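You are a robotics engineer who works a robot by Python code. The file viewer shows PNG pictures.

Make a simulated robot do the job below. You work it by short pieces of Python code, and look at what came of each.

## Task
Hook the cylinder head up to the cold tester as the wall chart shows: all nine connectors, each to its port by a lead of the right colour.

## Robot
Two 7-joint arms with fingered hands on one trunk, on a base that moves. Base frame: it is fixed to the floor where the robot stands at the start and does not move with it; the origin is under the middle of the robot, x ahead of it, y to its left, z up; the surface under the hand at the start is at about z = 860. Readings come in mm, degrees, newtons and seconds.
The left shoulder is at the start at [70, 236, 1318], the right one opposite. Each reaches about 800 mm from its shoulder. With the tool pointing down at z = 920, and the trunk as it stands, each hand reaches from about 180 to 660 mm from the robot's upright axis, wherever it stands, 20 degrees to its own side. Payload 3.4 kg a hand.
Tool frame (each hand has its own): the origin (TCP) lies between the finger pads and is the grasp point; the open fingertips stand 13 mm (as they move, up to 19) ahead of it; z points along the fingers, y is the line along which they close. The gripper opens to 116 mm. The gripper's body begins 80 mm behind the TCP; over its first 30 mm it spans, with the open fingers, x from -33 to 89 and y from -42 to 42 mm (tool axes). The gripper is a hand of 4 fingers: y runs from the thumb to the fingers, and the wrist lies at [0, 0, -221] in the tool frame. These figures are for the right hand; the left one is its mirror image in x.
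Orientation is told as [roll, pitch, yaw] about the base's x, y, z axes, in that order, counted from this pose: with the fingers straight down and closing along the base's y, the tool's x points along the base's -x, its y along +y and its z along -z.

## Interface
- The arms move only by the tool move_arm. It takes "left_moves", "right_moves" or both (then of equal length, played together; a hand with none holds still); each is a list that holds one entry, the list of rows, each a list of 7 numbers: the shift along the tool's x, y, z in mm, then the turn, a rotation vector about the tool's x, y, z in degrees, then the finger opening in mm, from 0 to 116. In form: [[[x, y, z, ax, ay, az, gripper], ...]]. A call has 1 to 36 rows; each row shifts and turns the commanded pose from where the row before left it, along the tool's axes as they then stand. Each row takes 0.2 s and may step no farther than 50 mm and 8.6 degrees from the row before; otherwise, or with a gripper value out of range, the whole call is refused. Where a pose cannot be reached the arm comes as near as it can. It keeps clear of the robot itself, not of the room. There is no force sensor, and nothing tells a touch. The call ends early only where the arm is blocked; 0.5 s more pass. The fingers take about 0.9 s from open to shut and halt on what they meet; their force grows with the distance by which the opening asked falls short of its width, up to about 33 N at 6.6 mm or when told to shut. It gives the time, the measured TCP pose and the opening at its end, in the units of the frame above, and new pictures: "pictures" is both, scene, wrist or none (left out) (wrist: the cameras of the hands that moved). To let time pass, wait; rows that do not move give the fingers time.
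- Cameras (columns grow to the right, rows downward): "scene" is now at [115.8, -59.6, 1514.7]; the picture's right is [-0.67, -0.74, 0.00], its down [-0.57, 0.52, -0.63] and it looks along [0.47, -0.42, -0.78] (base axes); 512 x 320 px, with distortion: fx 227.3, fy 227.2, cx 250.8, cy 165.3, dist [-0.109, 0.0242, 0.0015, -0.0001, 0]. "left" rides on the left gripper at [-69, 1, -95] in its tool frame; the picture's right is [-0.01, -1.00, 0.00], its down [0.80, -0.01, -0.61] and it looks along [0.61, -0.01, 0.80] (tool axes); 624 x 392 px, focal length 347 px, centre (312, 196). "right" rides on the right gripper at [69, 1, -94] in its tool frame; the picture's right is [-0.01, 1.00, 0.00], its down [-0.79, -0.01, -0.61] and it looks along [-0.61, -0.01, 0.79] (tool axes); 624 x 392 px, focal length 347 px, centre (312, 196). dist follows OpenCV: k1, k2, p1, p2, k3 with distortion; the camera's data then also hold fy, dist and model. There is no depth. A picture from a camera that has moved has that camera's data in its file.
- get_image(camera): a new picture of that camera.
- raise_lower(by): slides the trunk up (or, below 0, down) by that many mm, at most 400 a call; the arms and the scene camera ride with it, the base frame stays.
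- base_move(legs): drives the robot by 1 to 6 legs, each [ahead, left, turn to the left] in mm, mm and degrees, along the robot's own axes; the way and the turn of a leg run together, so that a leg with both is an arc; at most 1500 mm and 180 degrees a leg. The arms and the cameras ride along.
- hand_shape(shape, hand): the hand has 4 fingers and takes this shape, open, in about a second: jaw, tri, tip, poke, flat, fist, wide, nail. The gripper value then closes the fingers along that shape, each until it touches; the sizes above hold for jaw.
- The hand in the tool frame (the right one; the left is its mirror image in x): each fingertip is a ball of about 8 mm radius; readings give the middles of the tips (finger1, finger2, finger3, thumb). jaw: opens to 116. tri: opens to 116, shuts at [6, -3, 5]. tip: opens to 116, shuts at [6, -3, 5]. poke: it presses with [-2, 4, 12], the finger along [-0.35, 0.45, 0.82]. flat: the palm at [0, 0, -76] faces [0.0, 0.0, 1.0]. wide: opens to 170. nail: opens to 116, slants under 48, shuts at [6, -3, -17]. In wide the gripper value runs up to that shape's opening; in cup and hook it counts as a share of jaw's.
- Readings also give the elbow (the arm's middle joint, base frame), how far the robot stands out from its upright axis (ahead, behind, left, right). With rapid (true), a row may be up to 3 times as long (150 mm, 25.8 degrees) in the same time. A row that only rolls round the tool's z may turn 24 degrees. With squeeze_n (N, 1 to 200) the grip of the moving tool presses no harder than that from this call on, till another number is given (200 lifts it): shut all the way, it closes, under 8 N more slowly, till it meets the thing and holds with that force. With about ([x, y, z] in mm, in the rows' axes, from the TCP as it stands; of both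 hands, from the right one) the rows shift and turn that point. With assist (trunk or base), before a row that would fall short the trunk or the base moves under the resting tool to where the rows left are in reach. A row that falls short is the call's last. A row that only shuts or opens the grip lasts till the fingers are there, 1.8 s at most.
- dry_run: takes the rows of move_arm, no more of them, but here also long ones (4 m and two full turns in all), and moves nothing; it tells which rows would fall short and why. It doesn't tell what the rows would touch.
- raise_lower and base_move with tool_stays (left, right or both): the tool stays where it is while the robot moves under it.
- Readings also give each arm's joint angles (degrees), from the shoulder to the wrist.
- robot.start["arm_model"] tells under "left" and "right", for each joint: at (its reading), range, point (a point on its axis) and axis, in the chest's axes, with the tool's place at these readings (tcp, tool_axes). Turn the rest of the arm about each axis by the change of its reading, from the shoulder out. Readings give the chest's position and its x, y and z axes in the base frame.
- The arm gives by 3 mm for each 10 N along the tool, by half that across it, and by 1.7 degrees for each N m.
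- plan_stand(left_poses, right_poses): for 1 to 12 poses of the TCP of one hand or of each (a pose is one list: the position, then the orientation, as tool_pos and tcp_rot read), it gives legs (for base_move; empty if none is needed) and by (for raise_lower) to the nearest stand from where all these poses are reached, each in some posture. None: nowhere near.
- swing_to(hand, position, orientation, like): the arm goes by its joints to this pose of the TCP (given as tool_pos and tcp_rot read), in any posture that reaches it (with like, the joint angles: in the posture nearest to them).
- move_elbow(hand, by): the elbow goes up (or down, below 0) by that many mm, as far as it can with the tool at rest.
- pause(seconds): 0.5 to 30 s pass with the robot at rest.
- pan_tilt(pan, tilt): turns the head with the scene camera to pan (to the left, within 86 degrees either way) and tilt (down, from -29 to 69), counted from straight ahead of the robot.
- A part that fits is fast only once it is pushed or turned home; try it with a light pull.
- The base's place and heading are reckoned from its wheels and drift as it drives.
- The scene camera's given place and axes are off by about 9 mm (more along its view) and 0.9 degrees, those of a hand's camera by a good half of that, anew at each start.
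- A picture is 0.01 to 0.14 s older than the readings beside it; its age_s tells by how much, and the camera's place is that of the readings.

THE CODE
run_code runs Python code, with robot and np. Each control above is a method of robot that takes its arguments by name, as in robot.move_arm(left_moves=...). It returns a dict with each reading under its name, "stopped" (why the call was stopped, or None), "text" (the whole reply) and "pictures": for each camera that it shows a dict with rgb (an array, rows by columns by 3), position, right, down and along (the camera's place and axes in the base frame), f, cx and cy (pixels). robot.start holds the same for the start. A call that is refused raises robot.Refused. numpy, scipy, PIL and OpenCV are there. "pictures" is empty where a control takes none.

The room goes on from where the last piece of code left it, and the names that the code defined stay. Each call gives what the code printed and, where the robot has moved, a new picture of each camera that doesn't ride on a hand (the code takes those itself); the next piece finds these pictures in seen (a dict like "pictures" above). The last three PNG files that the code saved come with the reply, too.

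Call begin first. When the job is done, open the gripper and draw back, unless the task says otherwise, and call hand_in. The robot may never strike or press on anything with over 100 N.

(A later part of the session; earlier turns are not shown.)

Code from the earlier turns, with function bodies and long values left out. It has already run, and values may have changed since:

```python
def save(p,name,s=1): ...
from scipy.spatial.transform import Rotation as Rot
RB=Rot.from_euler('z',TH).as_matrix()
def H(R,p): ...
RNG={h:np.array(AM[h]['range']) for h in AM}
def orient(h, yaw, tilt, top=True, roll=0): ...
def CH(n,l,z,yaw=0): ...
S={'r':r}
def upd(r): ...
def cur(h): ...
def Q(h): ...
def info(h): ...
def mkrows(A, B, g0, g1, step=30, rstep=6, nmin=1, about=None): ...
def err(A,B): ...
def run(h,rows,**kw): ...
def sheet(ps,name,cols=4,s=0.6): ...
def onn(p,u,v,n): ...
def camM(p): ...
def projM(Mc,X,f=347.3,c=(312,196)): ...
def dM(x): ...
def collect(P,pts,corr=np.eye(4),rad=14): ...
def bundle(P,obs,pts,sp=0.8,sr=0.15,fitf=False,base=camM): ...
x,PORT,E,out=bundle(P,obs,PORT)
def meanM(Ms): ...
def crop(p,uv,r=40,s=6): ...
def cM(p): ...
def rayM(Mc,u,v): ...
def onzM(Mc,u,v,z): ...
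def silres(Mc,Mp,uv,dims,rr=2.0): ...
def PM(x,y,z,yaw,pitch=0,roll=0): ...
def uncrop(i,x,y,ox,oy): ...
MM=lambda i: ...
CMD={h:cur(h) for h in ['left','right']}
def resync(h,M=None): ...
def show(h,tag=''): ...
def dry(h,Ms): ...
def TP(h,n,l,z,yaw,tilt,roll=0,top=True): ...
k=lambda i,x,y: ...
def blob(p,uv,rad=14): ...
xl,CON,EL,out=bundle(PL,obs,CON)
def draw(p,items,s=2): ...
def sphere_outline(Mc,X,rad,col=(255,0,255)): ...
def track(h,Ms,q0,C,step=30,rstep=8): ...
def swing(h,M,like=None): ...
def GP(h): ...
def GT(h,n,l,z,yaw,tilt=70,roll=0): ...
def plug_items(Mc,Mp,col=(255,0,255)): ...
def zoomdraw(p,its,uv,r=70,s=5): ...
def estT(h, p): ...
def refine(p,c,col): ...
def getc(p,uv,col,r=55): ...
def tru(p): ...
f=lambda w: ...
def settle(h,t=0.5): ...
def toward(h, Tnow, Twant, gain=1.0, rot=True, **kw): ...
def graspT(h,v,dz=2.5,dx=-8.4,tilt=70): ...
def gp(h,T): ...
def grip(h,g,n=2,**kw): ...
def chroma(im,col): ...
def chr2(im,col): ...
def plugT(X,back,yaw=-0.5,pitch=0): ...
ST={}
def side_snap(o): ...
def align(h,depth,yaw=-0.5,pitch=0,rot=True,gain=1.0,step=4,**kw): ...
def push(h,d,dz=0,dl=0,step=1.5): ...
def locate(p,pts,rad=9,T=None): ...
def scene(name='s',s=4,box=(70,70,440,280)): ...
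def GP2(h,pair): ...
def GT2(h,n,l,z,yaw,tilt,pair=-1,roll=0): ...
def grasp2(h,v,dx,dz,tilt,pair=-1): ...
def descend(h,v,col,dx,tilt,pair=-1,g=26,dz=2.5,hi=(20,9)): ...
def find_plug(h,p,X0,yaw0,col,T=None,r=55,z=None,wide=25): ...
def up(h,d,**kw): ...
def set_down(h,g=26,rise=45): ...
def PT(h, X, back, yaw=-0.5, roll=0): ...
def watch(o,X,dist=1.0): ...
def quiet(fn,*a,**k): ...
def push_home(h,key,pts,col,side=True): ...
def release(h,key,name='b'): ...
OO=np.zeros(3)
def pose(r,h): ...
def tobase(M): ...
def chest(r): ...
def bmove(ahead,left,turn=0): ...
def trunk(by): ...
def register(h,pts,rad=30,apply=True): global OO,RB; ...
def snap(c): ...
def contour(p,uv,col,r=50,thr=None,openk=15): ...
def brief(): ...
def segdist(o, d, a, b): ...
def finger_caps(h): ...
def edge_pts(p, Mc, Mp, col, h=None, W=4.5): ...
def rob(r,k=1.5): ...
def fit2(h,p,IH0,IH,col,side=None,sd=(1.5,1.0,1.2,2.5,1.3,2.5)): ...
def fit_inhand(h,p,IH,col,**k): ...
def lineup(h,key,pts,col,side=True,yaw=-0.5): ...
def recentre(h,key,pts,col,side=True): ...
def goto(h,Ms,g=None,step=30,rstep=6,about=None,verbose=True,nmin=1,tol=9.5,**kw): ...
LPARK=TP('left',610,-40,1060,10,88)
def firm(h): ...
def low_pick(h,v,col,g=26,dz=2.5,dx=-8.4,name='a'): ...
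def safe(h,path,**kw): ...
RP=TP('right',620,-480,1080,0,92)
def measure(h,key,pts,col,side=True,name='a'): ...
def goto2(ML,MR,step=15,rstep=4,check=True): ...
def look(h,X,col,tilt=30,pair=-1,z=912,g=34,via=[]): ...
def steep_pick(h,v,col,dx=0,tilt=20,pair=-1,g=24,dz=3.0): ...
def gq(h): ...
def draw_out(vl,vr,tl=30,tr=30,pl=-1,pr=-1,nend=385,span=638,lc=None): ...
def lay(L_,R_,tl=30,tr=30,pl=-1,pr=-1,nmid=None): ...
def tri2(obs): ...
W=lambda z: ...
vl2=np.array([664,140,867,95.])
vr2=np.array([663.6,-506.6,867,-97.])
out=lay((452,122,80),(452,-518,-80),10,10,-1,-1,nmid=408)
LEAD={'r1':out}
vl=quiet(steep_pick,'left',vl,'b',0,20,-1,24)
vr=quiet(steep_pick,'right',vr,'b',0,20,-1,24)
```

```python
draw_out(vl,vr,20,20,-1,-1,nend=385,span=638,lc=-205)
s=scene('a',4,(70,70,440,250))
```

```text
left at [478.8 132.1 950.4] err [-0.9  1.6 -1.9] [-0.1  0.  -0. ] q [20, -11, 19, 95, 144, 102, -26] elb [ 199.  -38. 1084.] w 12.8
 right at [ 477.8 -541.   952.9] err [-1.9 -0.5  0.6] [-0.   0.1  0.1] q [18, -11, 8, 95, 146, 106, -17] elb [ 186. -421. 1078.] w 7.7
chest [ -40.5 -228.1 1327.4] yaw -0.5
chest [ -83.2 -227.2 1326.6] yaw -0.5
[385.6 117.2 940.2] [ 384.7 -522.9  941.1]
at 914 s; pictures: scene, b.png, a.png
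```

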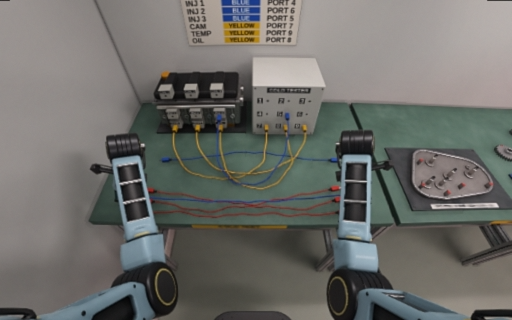

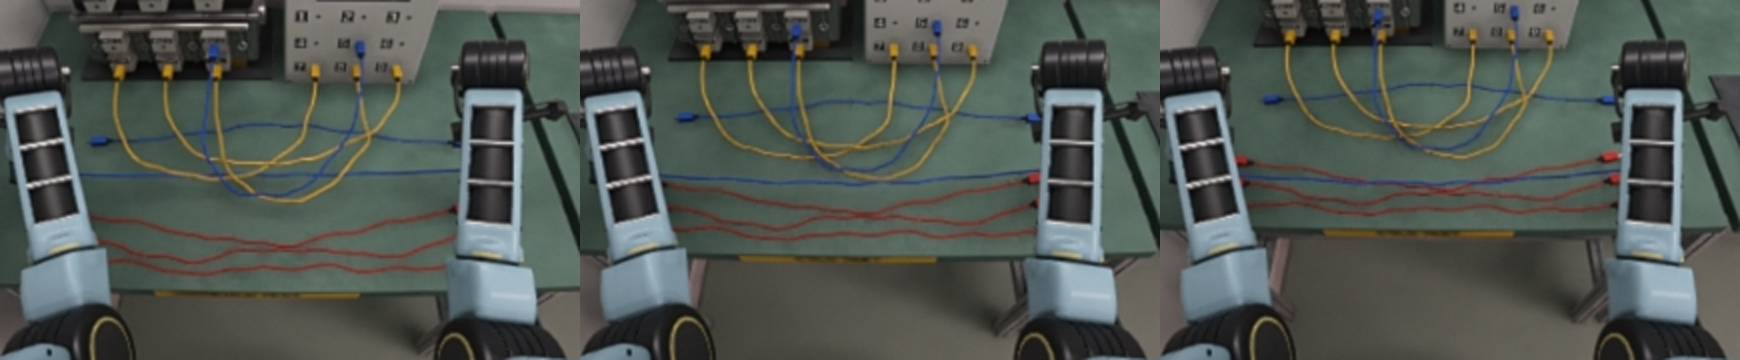

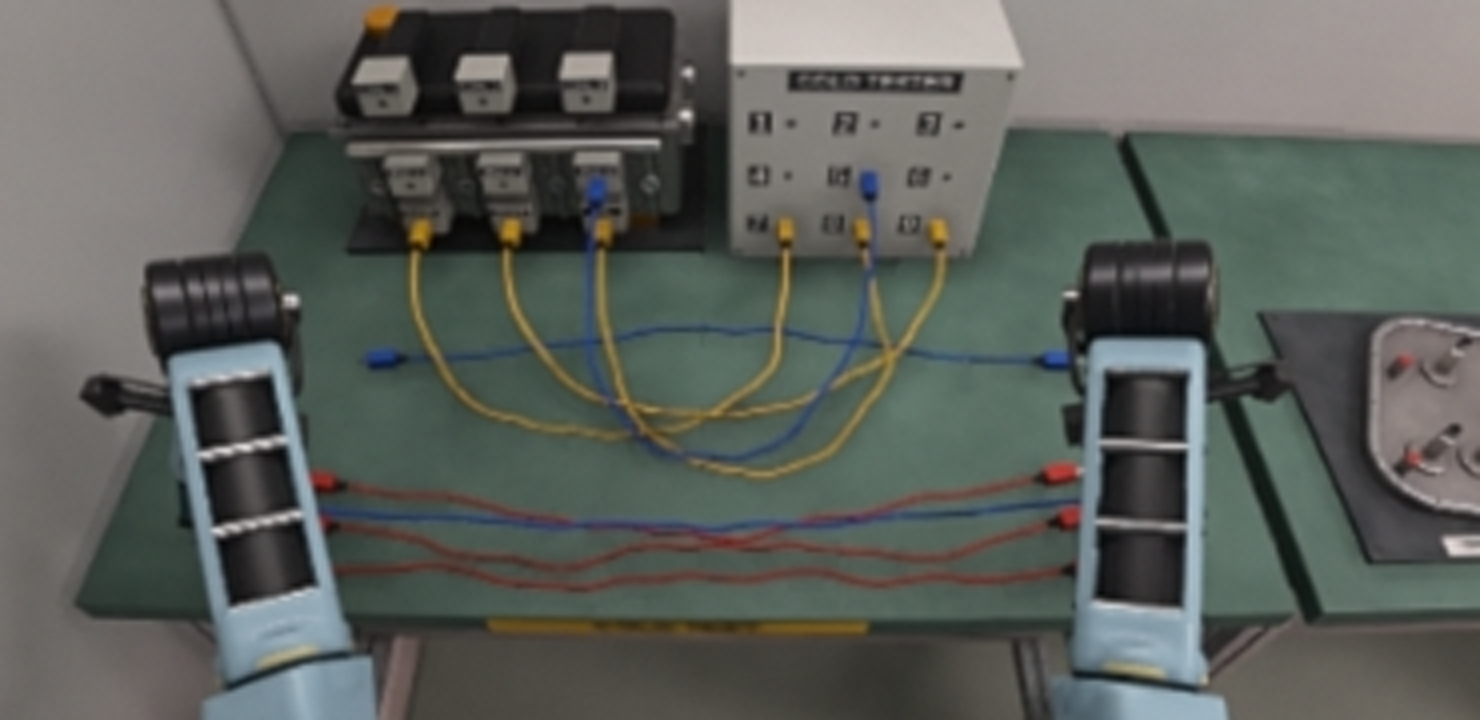

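```python
out=lay((497,113,77),(497,-513,-77),20,20,-1,-1,nmid=428);LEAD['b2']=out
s=scene('a',4,(70,70,440,250))
bmove(130,0)
vl,p,im=look('left',(582,97,93),'b',tilt=15,z=915,g=30,via=[GT2('left',582,105,935,90,15)])
vr,p2,im2=look('right',(573,-542,-94),'b',tilt=20,z=915,g=30,via=[GT2('right',573,-540,935,-90,20)])
sheet([p,p2],'b',2,1)
```

```text
left at [502.8 128.  884.4] err [ 2.1 -1.1 -1.9] [ 0.1 -0.  -0.2] q [41, -4, 22, 49, 144, 78, -24] elb [ 188.   -6. 1138.] w 12.8
 right at [ 502.9 -530.6  886.3] err [ 2.1 -1.5  0. ] [ 0.  -0.2 -0.1] q [40, -8, 14, 49, 146, 81, -16] elb [ 181. -438. 1138.] w 8.0
 left at [497.2 129.7 932.3] err [-1.  -0.6 -0.4] [ 0.1 -0.  -0.2] q [40, -7, 22, 61, 143, 87, -29] elb [ 182.  -16. 1136.] w 25.3
 right at [ 498.  -528.4  932.9] err [-1.  -0.4  1.5] [ 0.1 -0.2 -0.2] q [39, -10, 14, 60, 145, 89, -21] elb [ 174. -425. 1134.] w 26.6
plug [496.02, 115.17, 867.0, 79.53] swell 0.01 med res 0.07 n 141 outl 19
plug [496.92, -514.63, 867.0, -78.65] swell -0.02 med res 0.04 n 141 outl 10
chest [  47.3 -229.8 1327.2] yaw -0.6
 left at [583.4 112.6 923.6] err [ 2.3 -1.7 -0.2] [0.1 0.1 0.1] q [35, -12, 28, 70, 141, 93, -19] elb [ 292.  -39. 1123.] w 29.4
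plug [584.3, 94.02, 867.0, 94.38] swell -0.0 med res 0.07 n 143 outl 17
 right at [ 573.6 -558.7  925.3] err [ 1.7 -0.3  0. ] [0.2 0.1 0.3] q [32, -12, 18, 72, 141, 95, -13] elb [ 279. -422. 1113.] w 30.2
plug [573.99, -544.8, 867.0, -94.09] swell -0.02 med res 0.04 n 144 outl 9
at 933 s; pictures: scene, a.png, b.png
```

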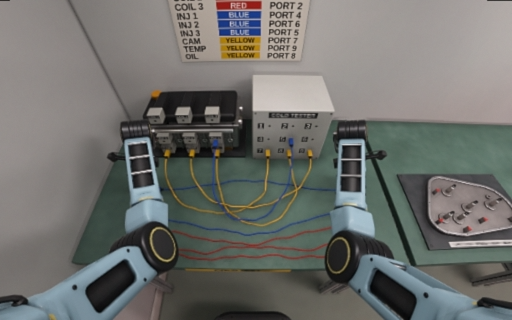

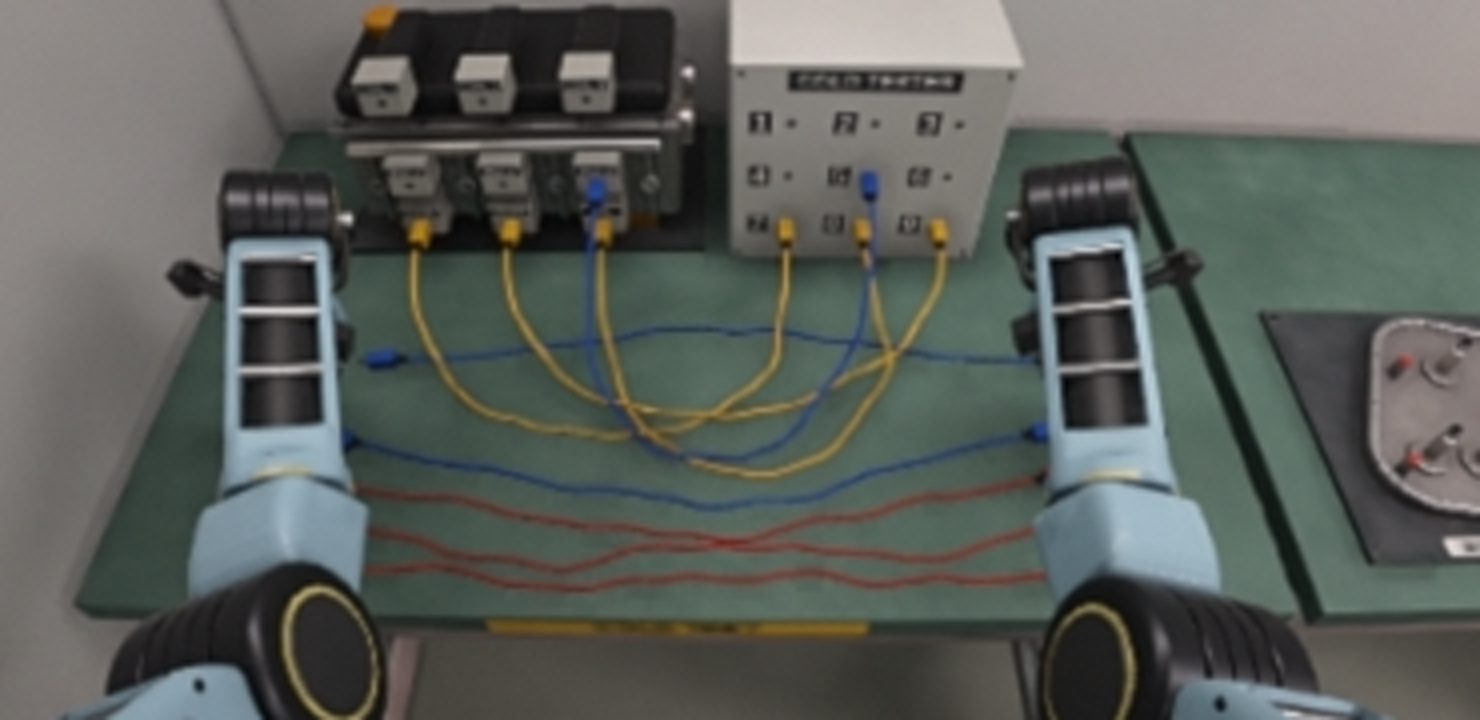

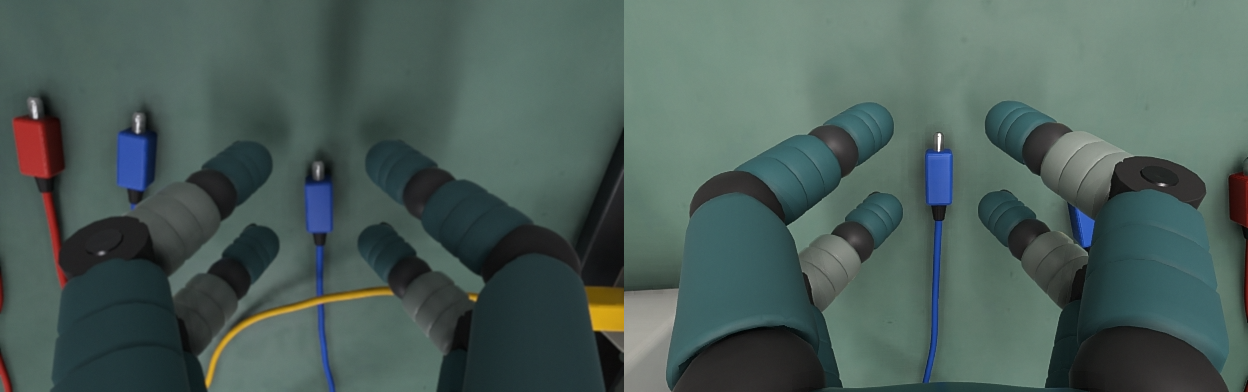

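```python
vl=quiet(steep_pick,'left',vl,'b',4,8,-1,24);print(S['log'][-200:])
vr=quiet(steep_pick,'right',vr,'b',2,15,-1,24);print(S['log'][-200:])
sheet([S['pkleft'][1],S['pkright'][1]],'a',2,1);print(vl,vr)
vl2=vl+[0,4,0,0];vr2=vr+[0,-2,0,0]
draw_out(vl2,vr2,10,15,-1,-1,nend=390,span=643,lc=-200)
s=scene('c',4,(70,70,440,250))
```

```text
-19.7, -11.9, 4.9]]
grip 4 3.7 [[-19.9, 9.6, 5.1], [19.5, 12.8, 5.4], [18.8, -13.1, 4.6], [-19.1, -9.6, 5.5]]
grip 1 2.3 [[-19.1, 5.3, 4.0], [19.6, 11.3, 5.2], [18.4, -12.1, 5.5], [-18.9, -3.5, 1.9]]

 1112.] w 24.2
grip 17 17.1 [[19.0, 16.2, 5.3], [-18.9, 17.4, 5.1], [-18.9, -17.3, 4.7], [19.3, -16.7, 5.3]]
grip 7 10.7 [[19.1, 2.3, 1.3], [-18.4, 11.5, 4.4], [-19.3, -11.9, 4.2], [19.2, -7.4, 1.4]]

[584.1  93.6 867.   94.3] [ 573.5 -544.6  867.   -94. ]
 left at [517.8 137.4 949.1] err [ 1.4 -2.2 -0.1] [-0.2 -0.3 -0.1] q [26, -13, 30, 93, 147, 103, -34] elb [ 256.  -46. 1095.] w 2.3
 right at [ 516.7 -538.2  950.2] err [ 0.3  0.7 -0.6] [ 0.1 -0.  -0.1] q [19, -11, 11, 95, 150, 107, -18] elb [ 228. -425. 1082.] w 10.8
chest [ -19.9 -228.8 1328.8] yaw -0.6
chest [ -77.4 -227.7 1328.2] yaw -0.7
[393.6 121.3 940.4] [ 391.8 -520.6  941.7]
at 964 s; pictures: scene, a.png, b.png, c.png
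```

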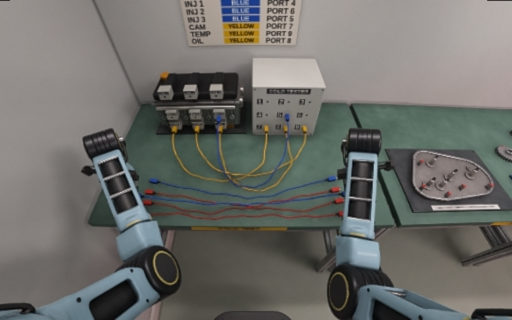

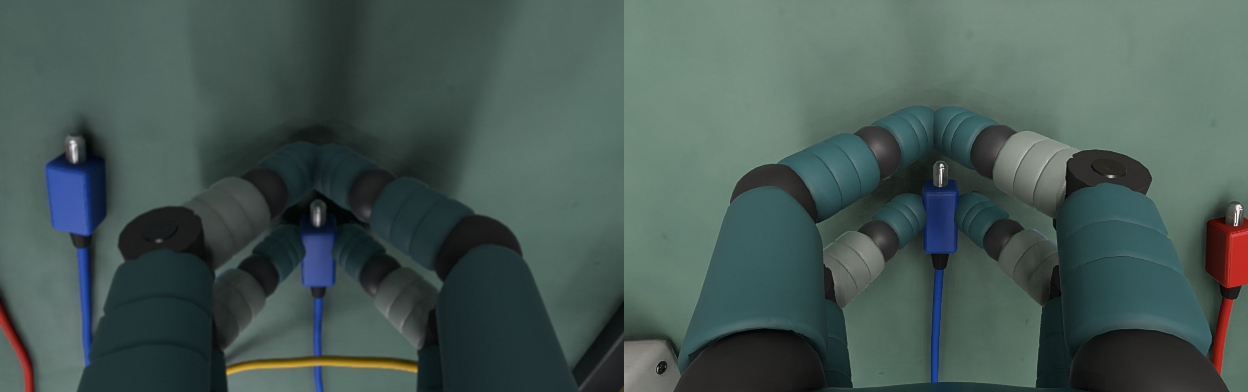

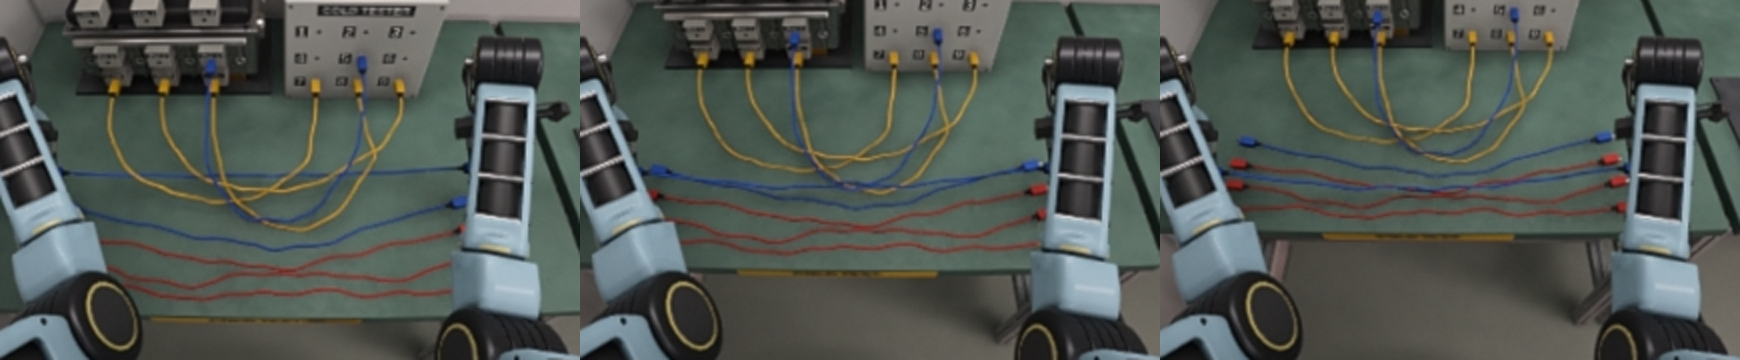

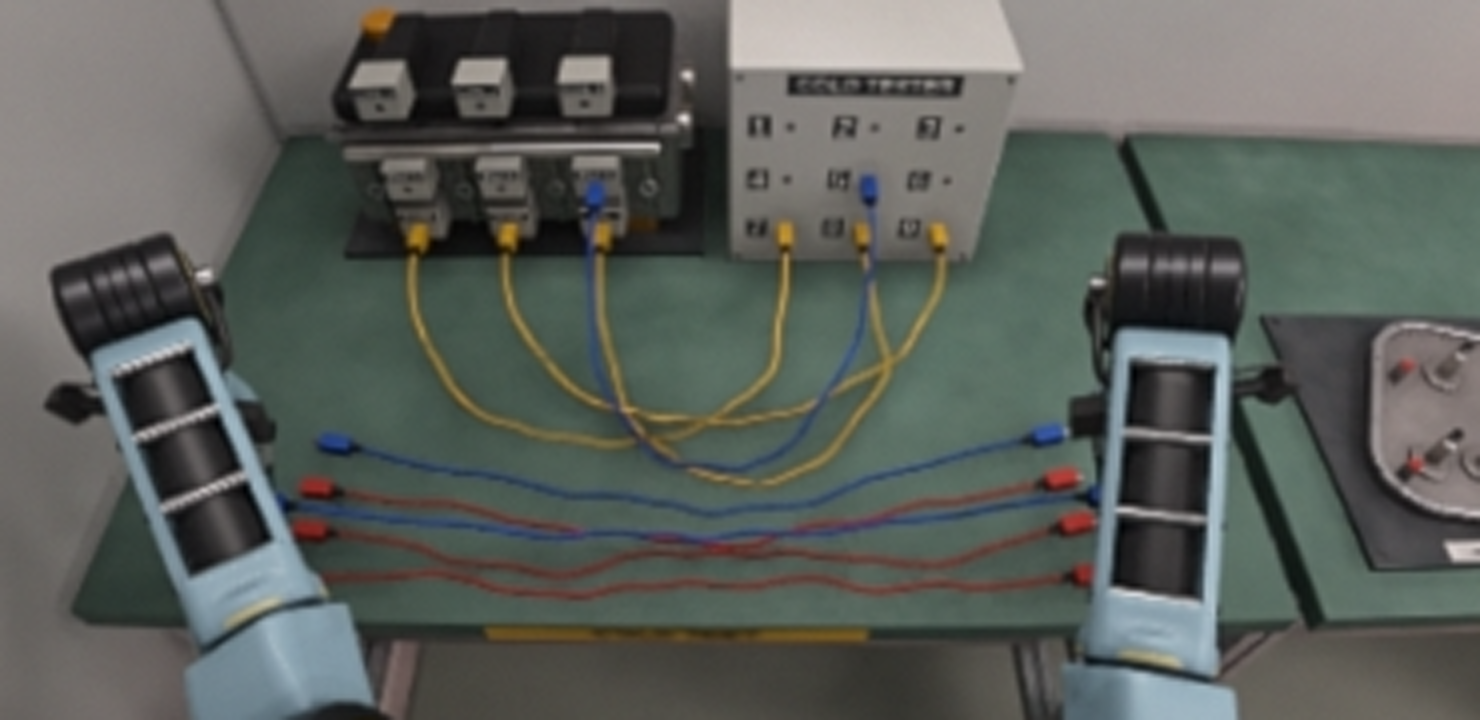

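```python
goto2(H(np.eye(3),[0,0,12])@CMD['left'],H(np.eye(3),[0,0,12])@CMD['right'])
bmove(137,0)
out=lay((542,135,76),(542,-498,-76),10,15,-1,-1,nmid=505);LEAD['b1']=out
s=scene('a',4,(70,110,440,290))
```

```text
left at [394.2 140.2 959.9] err [ 0.7  1.1 -0.7] [ 0.   0.  -0.1] q [26, -13, 30, 94, 146, 105, -34] elb [ 134.  -44. 1100.] w 2.3
 right at [ 391.5 -538.6  962.3] err [-0.2 -0.9 -1.1] [0. 0. 0.] q [20, -11, 11, 96, 150, 109, -19] elb [ 105. -421. 1083.] w 10.8
chest [  58.9 -228.1 1326.4] yaw -0.8
 left at [547.7 155.  883.1] err [ 1.4  2.5 -0.1] [0.2 0.3 0.2] q [25, -9, 32, 80, 153, 90, -43] elb [ 266.  -23. 1088.] w 2.3
 right at [ 546.5 -515.1  883.9] err [ 0.3 -0.3 -0.9] [-0.1 -0.3 -0. ] q [16, -9, 7, 84, 155, 94, -22] elb [ 229. -431. 1075.] w 10.8
 left at [545.1 150.2 928.8] err [ 0.6  0.1 -0.4] [0.  0.2 0.2] q [26, -10, 31, 88, 151, 98, -46] elb [ 273.  -30. 1094.] w 26.4
 right at [ 544.3 -514.7  930.8] err [-1.5  0.5  0.7] [-0.1 -0.3 -0. ] q [18, -10, 7, 92, 154, 102, -26] elb [ 232. -424. 1076.] w 26.5
plug [538.94, 129.55, 867.0, 77.96] swell 0.01 med res 0.07 n 135 outl 18
plug [540.94, -496.11, 867.0, -76.62] swell -0.03 med res 0.05 n 136 outl 12
at 979 s; pictures: scene, a.png
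```

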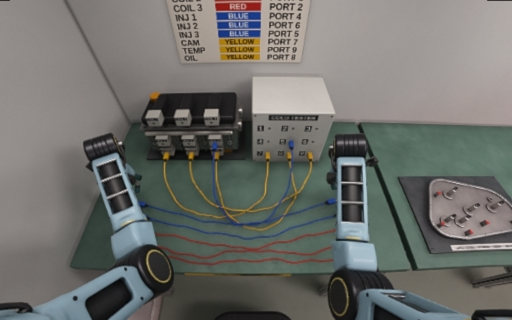

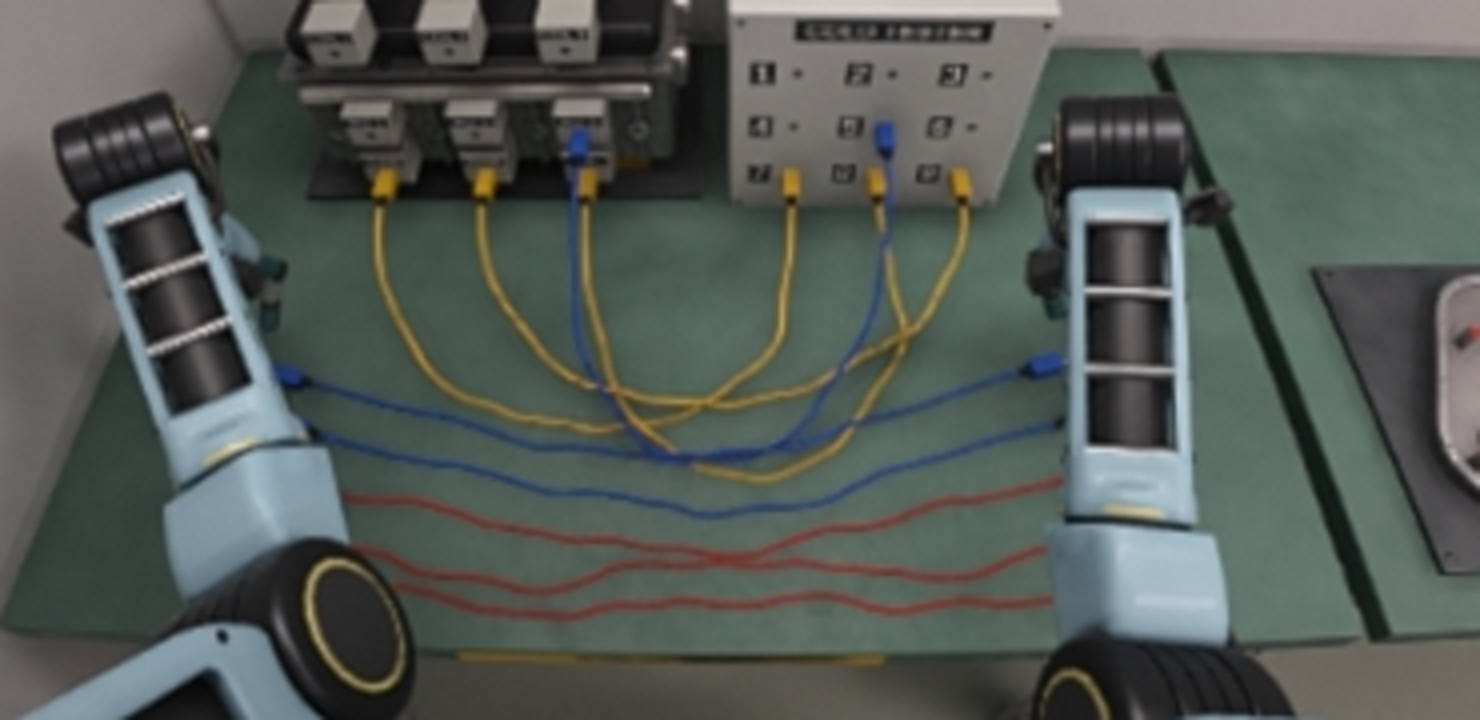

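```python
pathR=[GT2('right',541,-496,960,-76,20),GT('right',541,-490,975,-70,70),TP('right',600,-440,1020,-30,80),TP('right',630,-400,1030,0,85)]
pathL=[GT2('left',540,125,960,76,20),GT('left',540,110,985,70,70),TP('left',590,20,1040,35,85),LPARK]
print(dry('right',pathR));print(dry('left',pathL))
print(robot.start['text'][:1500])
```

```text
every row is in reach
every row is in reach
time: 0.0
left_tool_pos: [551.9, -43.8, 1262.8]
left_tcp_rot: [0.1, 0.1, -0.1]
left_gripper_width: 116.1
left_shape: jaw
left_fingertips: [[-18.5, 65.5, 4.8], [18.7, 65.8, 4.1], [19.0, -65.7, 5.0], [-19.1, -65.6, 5.4]]
left_joint angles: [108.3, -18.3, -85.0, 19.8, -83.1, 105.9, -50.2]
left_elbow: [304.9, 121.9, 1400.9]
right_tool_pos: [280.2, -384.1, 1249.2]
right_tcp_rot: [0.0, 0.1, 0.0]
right_gripper_width: 116.0
right_shape: jaw
right_fingertips: [[20.1, 66.1, 4.1], [-18.1, 66.2, 5.5], [-19.2, -65.4, 5.5], [18.9, -66.3, 5.1]]
right_joint angles: [52.3, 115.8, -26.9, 130.2, -59.7, 100.2, 115.9]
right_elbow: [-2.2, -487.6, 1406.0]
trunk travel left (down, up): [-825.0, 115.0]
robot x, y, heading: [-4.8, 1.0, 0.0]
stands out: [647.0, 263.0, 300.0, 564.0]
chest position: [2.9, -2.0, 1317.4]
chest axes: [[1.0, 0.0, -0.0021], [0.0, 1.0, 0.0019], [0.0021, -0.0019, 1.0]]
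head pan, tilt: [-42.2, 50.6]
at 979 s; pictures: scene
```

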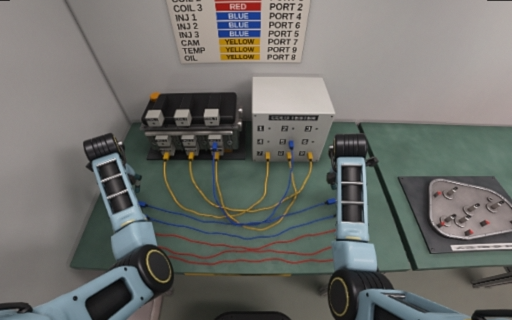

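```python
goto('left',pathL,g=116,step=25,rstep=5)
goto('right',pathR,g=100,step=25,rstep=5)
p=register('right',PORT,30)
pl=register('left',CON,30,apply=False)
sheet([pl,p],'a',2,1.25)
```

```text
left at [ 610.5  -40.4 1058.9] err [ 0.5 -0.4 -1.1] [0.2 0.1 0.2] q [-5, 19, -28, 110, 113, 44, -11] elb [ 134.   80. 1063.] w 115.7
 right at [ 630.7 -399.6 1029.3] err [ 0.7  0.4 -0.7] [ 0.2  0.2 -0. ] q [7, 30, -41, 103, 122, 41, -2] elb [ 175. -591. 1087.] w 100.3
register [1, 2, 3, 6] w [0.26, -0.77, 0.48, 0.51] res [0.1, 0.0, 0.1, 0.0] shift at holes [1.6 5.  0.5]
register ['C1', 'C2', 'C3', 'I1', 'I2'] w [-0.62, 0.45, 0.36, 0.1] res [0.1, 0.2, 0.1, 0.1, 0.1] shift at holes [-1.   1.6  0.4]
at 993 s; pictures: scene, a.png
```

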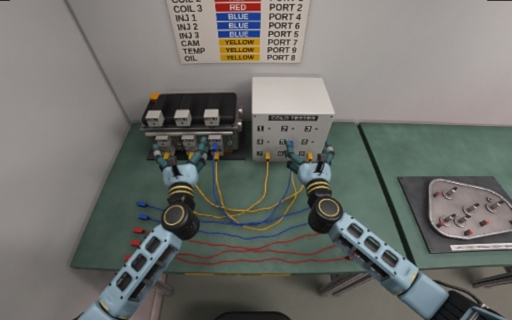

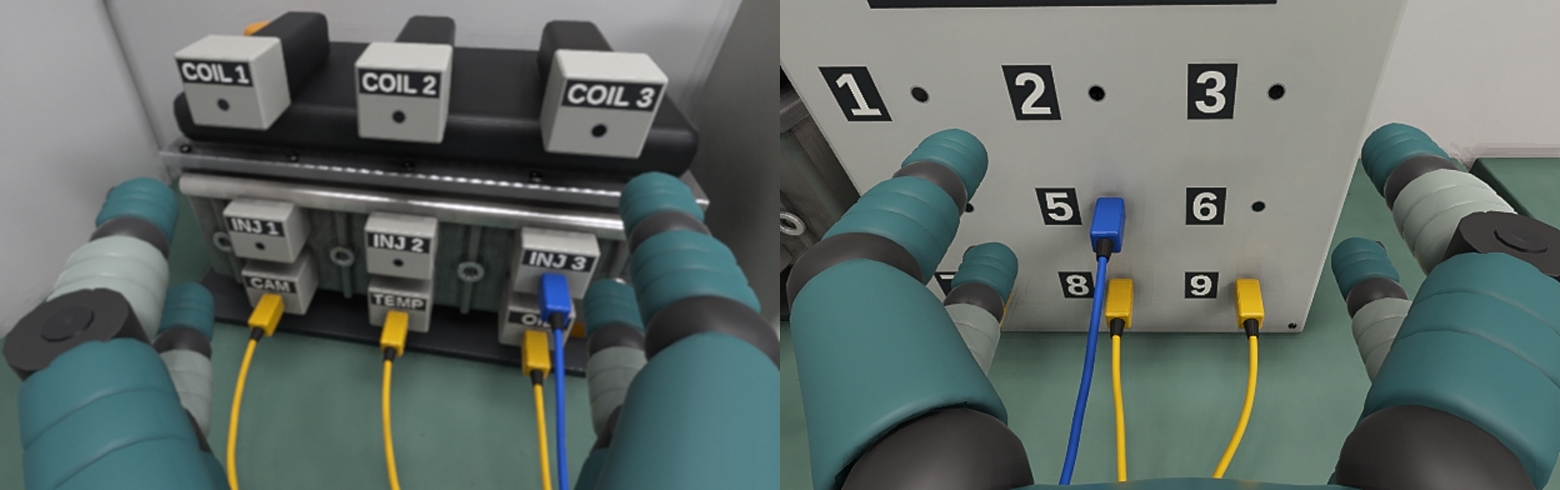

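```python
def pre_pick(h,X,col,via):
    a=np.array([np.cos(np.radians(X[2])),np.sin(np.radians(X[2]))]);c=np.array(X[:2])-8.4*a
    safe(h,via+[GT(h,c[0],c[1],945,X[2]),GT(h,c[0],c[1],912,X[2])],g=32,step=22,rstep=5)
    p=settle(h);v,im=find_plug(h,p,X,X[2],col);return v,p,im
v,p,im=pre_pick('right',(541,-492,-77),'b',[TP('right',600,-440,1020,-30,80)])
save(p,'a',1.5);scene('b',4,(70,110,440,290));
```

```text
right at [ 540.2 -483.4  931. ] err [ 0.7  2.2 -0.6] [ 0.  -0.1  0.2] q [16, -8, -26, 64, 112, 100, 12] elb [ 229. -418. 1079.] w 31.8
plug [544.13, -492.48, 867.0, -75.82] swell -0.01 med res 0.04 n 134 outl 8
at 998 s; pictures: scene, a.png, b.png
```

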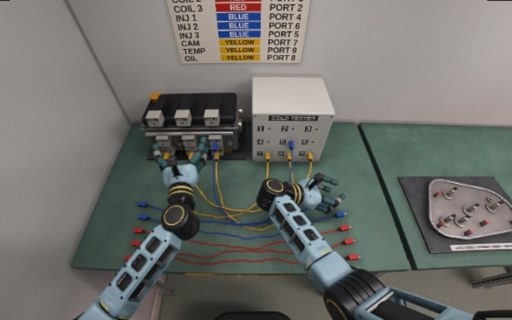

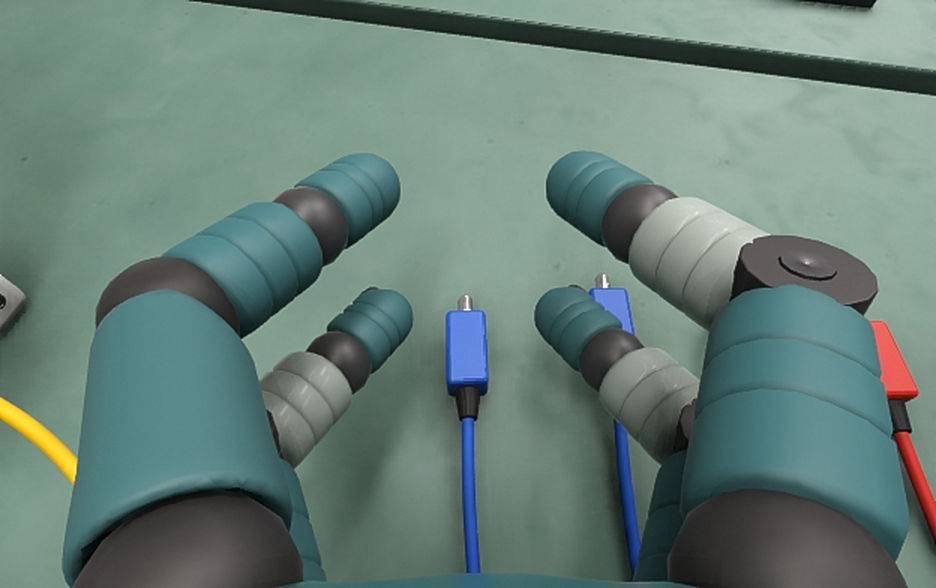

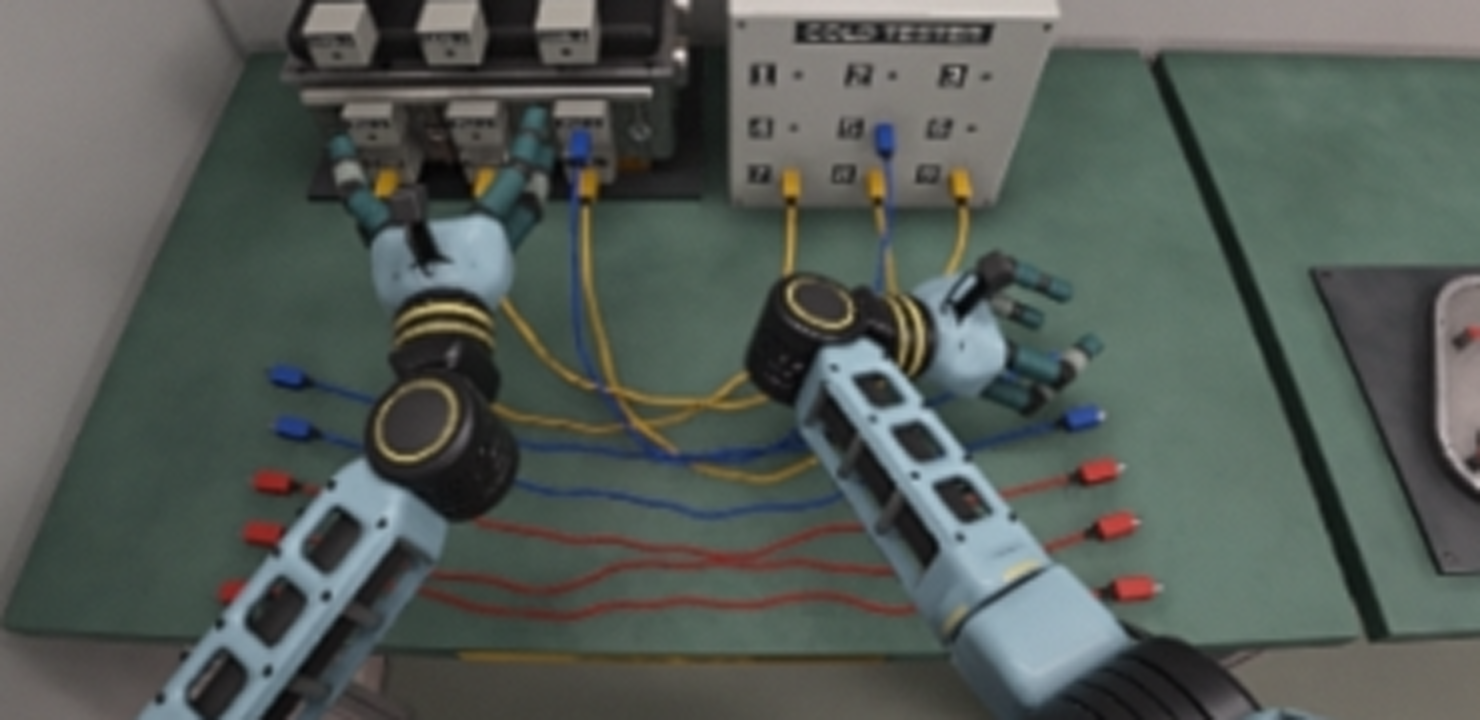

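```python
v=quiet(low_pick,'right',v,'b',g=23,name='c');brief();print(S['log'][-420:])
k=4
safe('right',[GT('right',540,-478,960,-75),GT('right',560,-400,1000,-40),GT('right',610,PORT[k][1],1000,-0.5),PT('right',PORT[k],45)],step=20,rstep=5)
safe('left',[TP('left',600,-60,1070,-30,92),watch('left',PORT[k])],g=116)
quiet(lineup,'right',k,PORT,'b');brief()
```

```text
left over [-0.2  1.3 -0. ]
left over [-0.5  0.5  0.6]
 right at [ 542.1 -487.1  888.9] err [-0.7 -0.2  0. ] [-0.2 -0.1  0.1] q [20, -9, -27, 51, 114, 96, 21] elb [ 245. -415. 1084.] w 22.6
IH0 [-18.1   0.3  13. ] [0.34, 0.001, 0.94]
 [-0.2 -0.1  0.1] q [20, -9, -27, 51, 114, 96, 21] elb [ 245. -415. 1084.] w 22.6
IH0 [-18.1   0.3  13. ] [0.34, 0.001, 0.94]
grip 17 16.9 [[18.5, 17.0, 4.9], [-18.4, 16.6, 5.2], [-19.5, -17.1, 5.0], [19.1, -15.8, 4.9]]
grip 7 10.4 [[18.8, 3.8, 1.3], [-19.3, 12.1, 4.4], [-19.4, -10.2, 3.6], [18.7, -5.6, 1.2]]
inhand d [-0.8, -0.2, -0.4, 0.39, 0.14, -0.09, -0.07, -0.55] main 87 0.02 side 0 9.0 tip [-10.7   0.6  35. ]

 right at [ 643.  -286.6  992.9] err [ 0.4 -0.7 -0.5] [ 0.  -0.1  0.2] q [13, 9, -44, 92, 137, 50, -26] elb [ 211. -489. 1067.] w 9.2
 left at [ 605.5 -161.9 1031.3] err [ 0.5 -1.7  0.8] [-0.2 -0.2  0.3] q [5, 14, -12, 85, 111, -44, -6] elb [ 181.   69. 1064.] w 115.7
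>> tip-hole [-43.4, 3.06, -0.61] yaw 0.9 pitch up -0.2 cmd err [ 0.7  1.9 -0. ] n (88, 72) 2 w [ 0.1 -0.2 -0.8  1.6  0.4  1. ]
>> tip-hole [-12.54, -0.71, 0.07] yaw -0.3 pitch up 0.1 cmd err [-0.5  1.3  0.7] n (88, 62) 0 w [ 0.7 -0.4 -1.6  2.3  0.4  1.6]
>> tip-hole [-2.22, 0.68, 1.07] yaw -0.3 pitch up -0.4 cmd err [1.1 1.8 0.9] n (88, 60) 2 w [-0.1 -0.4 -0.4  1.9  0.9  1.6]
>> tip-hole [-2.12, 0.07, 0.2] yaw -0.4 pitch up -0.3 cmd err [1.  1.9 0.7] n (89, 61) 2 w [-0.2 -0.4 -0.5  1.5  0.7  1.6]
 right at [ 684.4 -286.   994. ] err [0.7 2.1 0.9] [-0.1 -0.1 -0.1] q [20, 5, -42, 82, 137, 48, -24] elb [ 239. -474. 1076.] w 9.5
at 1022 s; pictures: scene, c.png, a.png
```

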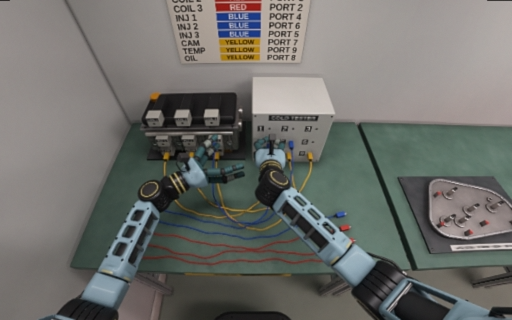

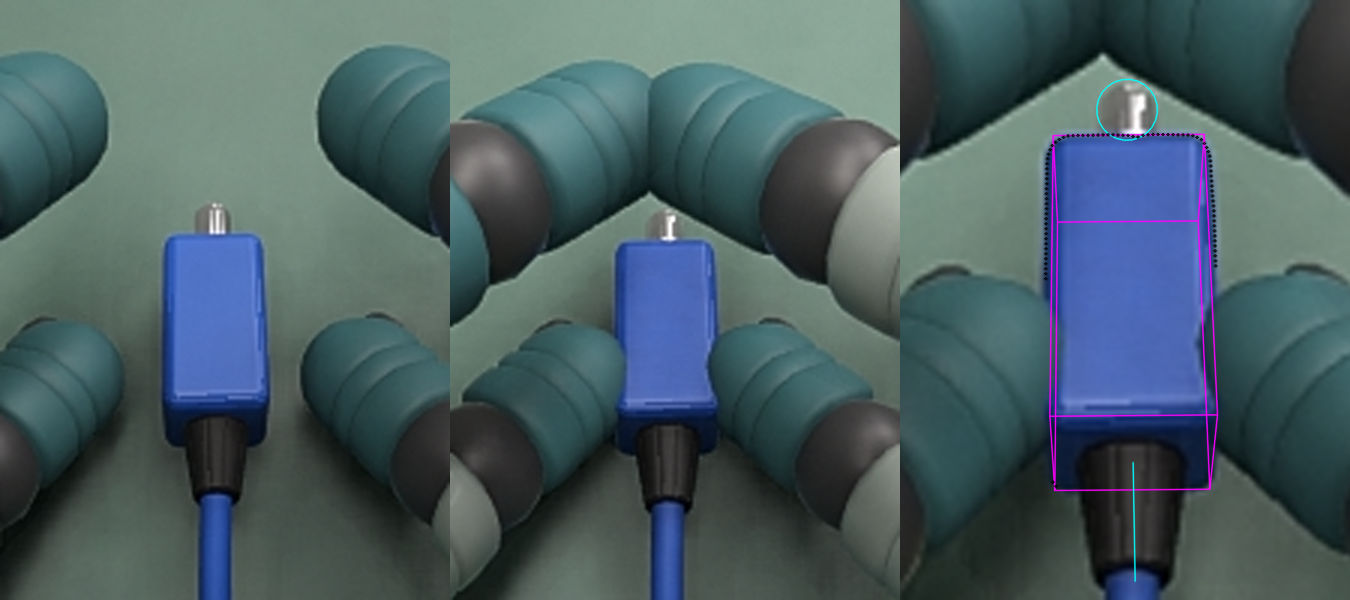

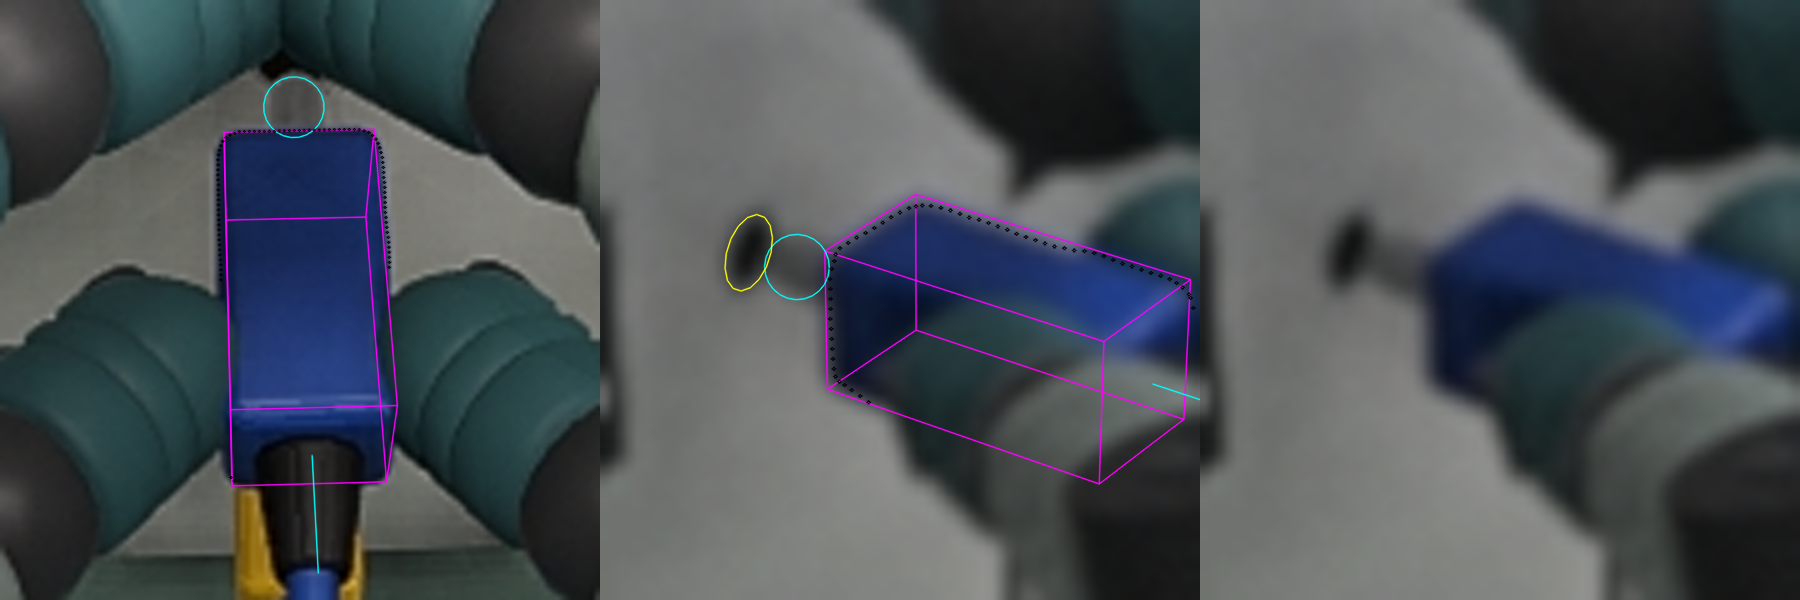

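```python
if push_home('right',4,PORT,'b'): release('right',4)
```

```text
push depth [2.79, 0.14, 0.2] lag 1.6 yaw -0.9 pit 0.0 tip [-10.9   0.1  35.1]
push depth [4.63, -0.02, -0.44] lag 3.3 yaw -1.0 pit -2.2 tip [-12.1   0.   35.7]
push depth [6.31, 0.04, -0.52] lag 4.4 yaw -0.8 pit -1.8 tip [-12.3   0.1  35. ]
push depth [9.51, -0.03, 0.72] lag 4.2 yaw -0.2 pit -0.7 tip [-11.1  -0.2  34. ]
push depth [9.84, -0.05, 0.67] lag 5.8 yaw -0.5 pit -0.9 tip [-11.4  -0.1  34.1]
pull depth [9.56, -0.11, 0.7] lag -0.9 yaw -0.2 pit 0.3 tip [-10.3  -0.2  35.1]
HOME
at 1036 s; pictures: scene, a.png, b.png
```

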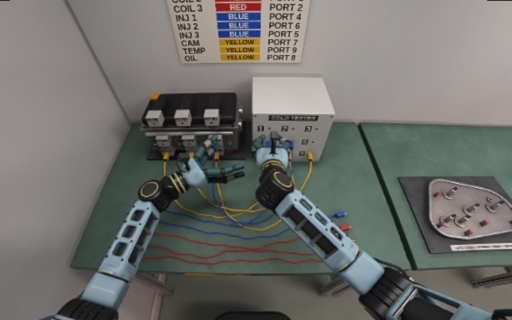

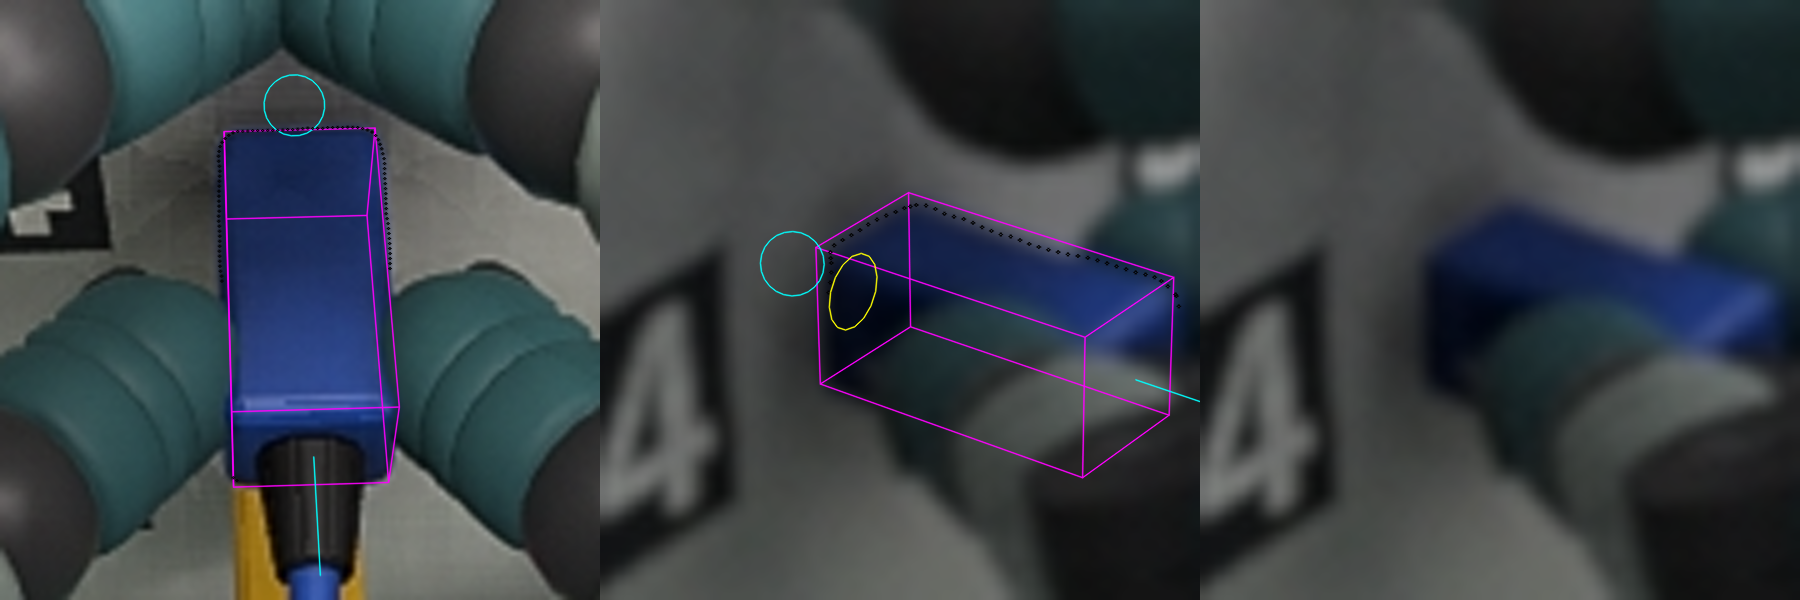

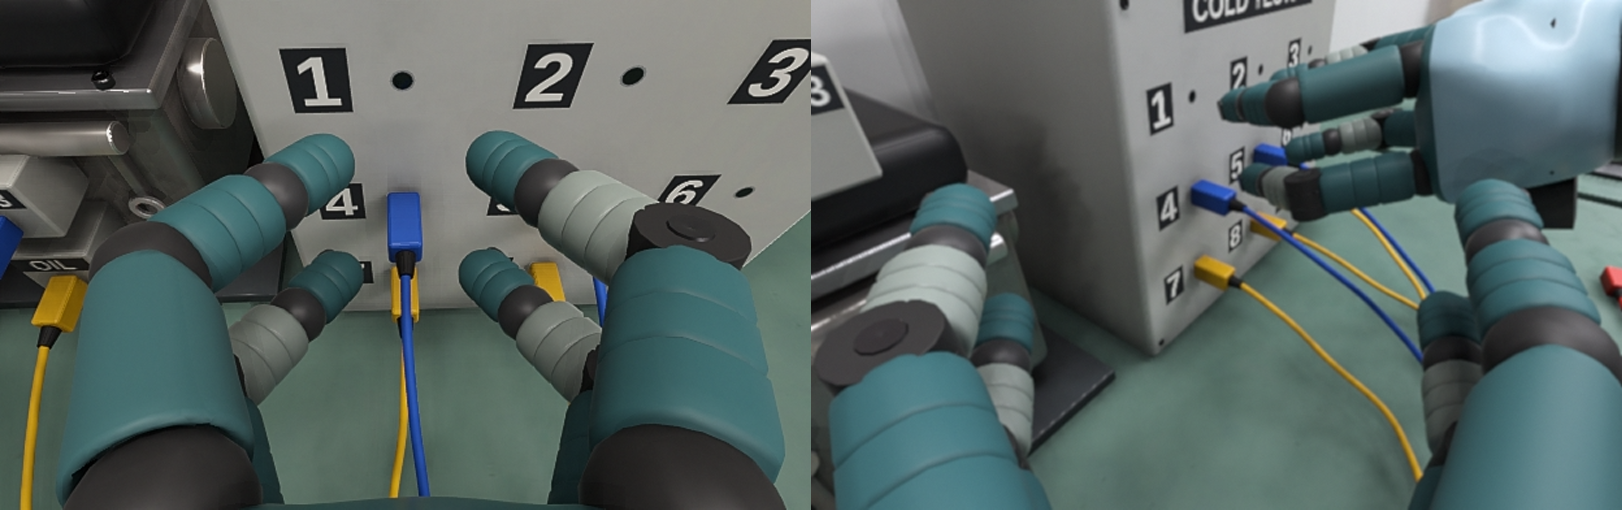

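```python
def elb(h): return RB.T@(np.array(S['r'][h+'_elbow'])-OO)
def interp(A,B,step=45,rstep=12):
    n=int(max(1,np.ceil(max(np.linalg.norm(B[:3,3]-A[:3,3])/step,np.degrees(np.linalg.norm(Rot.from_matrix(A[:3,:3].T@B[:3,:3]).as_rotvec()))/rstep))))
    rv=Rot.from_matrix(A[:3,:3].T@B[:3,:3]).as_rotvec()
    return [H(A[:3,:3]@Rot.from_rotvec(rv*i/n).as_matrix(),A[:3,3]+(B[:3,3]-A[:3,3])*i/n) for i in range(1,n+1)]
def safeE(h,path,maxl=205,g=None,**kw):
    t=dry(h,path)
    if 'every' not in t: print(t);raise RuntimeError('not in reach')
    A=CMD[h];log=[]
    for B in path:
        for M in interp(A,B):
            goto(h,M,g=g,step=18,rstep=4.5,verbose=False,**kw);e=elb(h);log.append((int(e[1]),int(Q(h)[4]),int(Q(h)[5])))
            if e[1]>maxl: print(log);show(h);raise RuntimeError('elbow far out')
        A=B
    print('elbow l, j5, j6',log);show(h)
safe('right',[TP('right',630,-330,1060,0,85),RP],g=116)
safe('left',[TP('left',600,-60,1070,-30,92),LPARK])
show('left');print(elb('left'))
p=scene('b',4,(70,110,440,290))
```

```text
right at [ 619.3 -479.7 1080.5] err [-0.7  0.3  0.5] [ 0.1  0.1 -0.1] q [-4, 39, -26, 112, 116, 33, 6] elb [ 136. -631. 1110.] w 115.6
 left at [ 610.2  -40.4 1060.7] err [ 0.2 -0.4  0.7] [-0.1  0.1 -0.3] q [-4, 20, -30, 110, 114, 45, -10] elb [ 136.   87. 1064.] w 115.7
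 left at [ 610.2  -40.4 1060.7] err [ 0.2 -0.4  0.7] [-0.1  0.1 -0.3] q [-4, 20, -30, 110, 114, 45, -10] elb [ 136.   87. 1064.] w 115.7
[ 133.4   86.5 1063.8]
at 1042 s; pictures: scene, b.png
```

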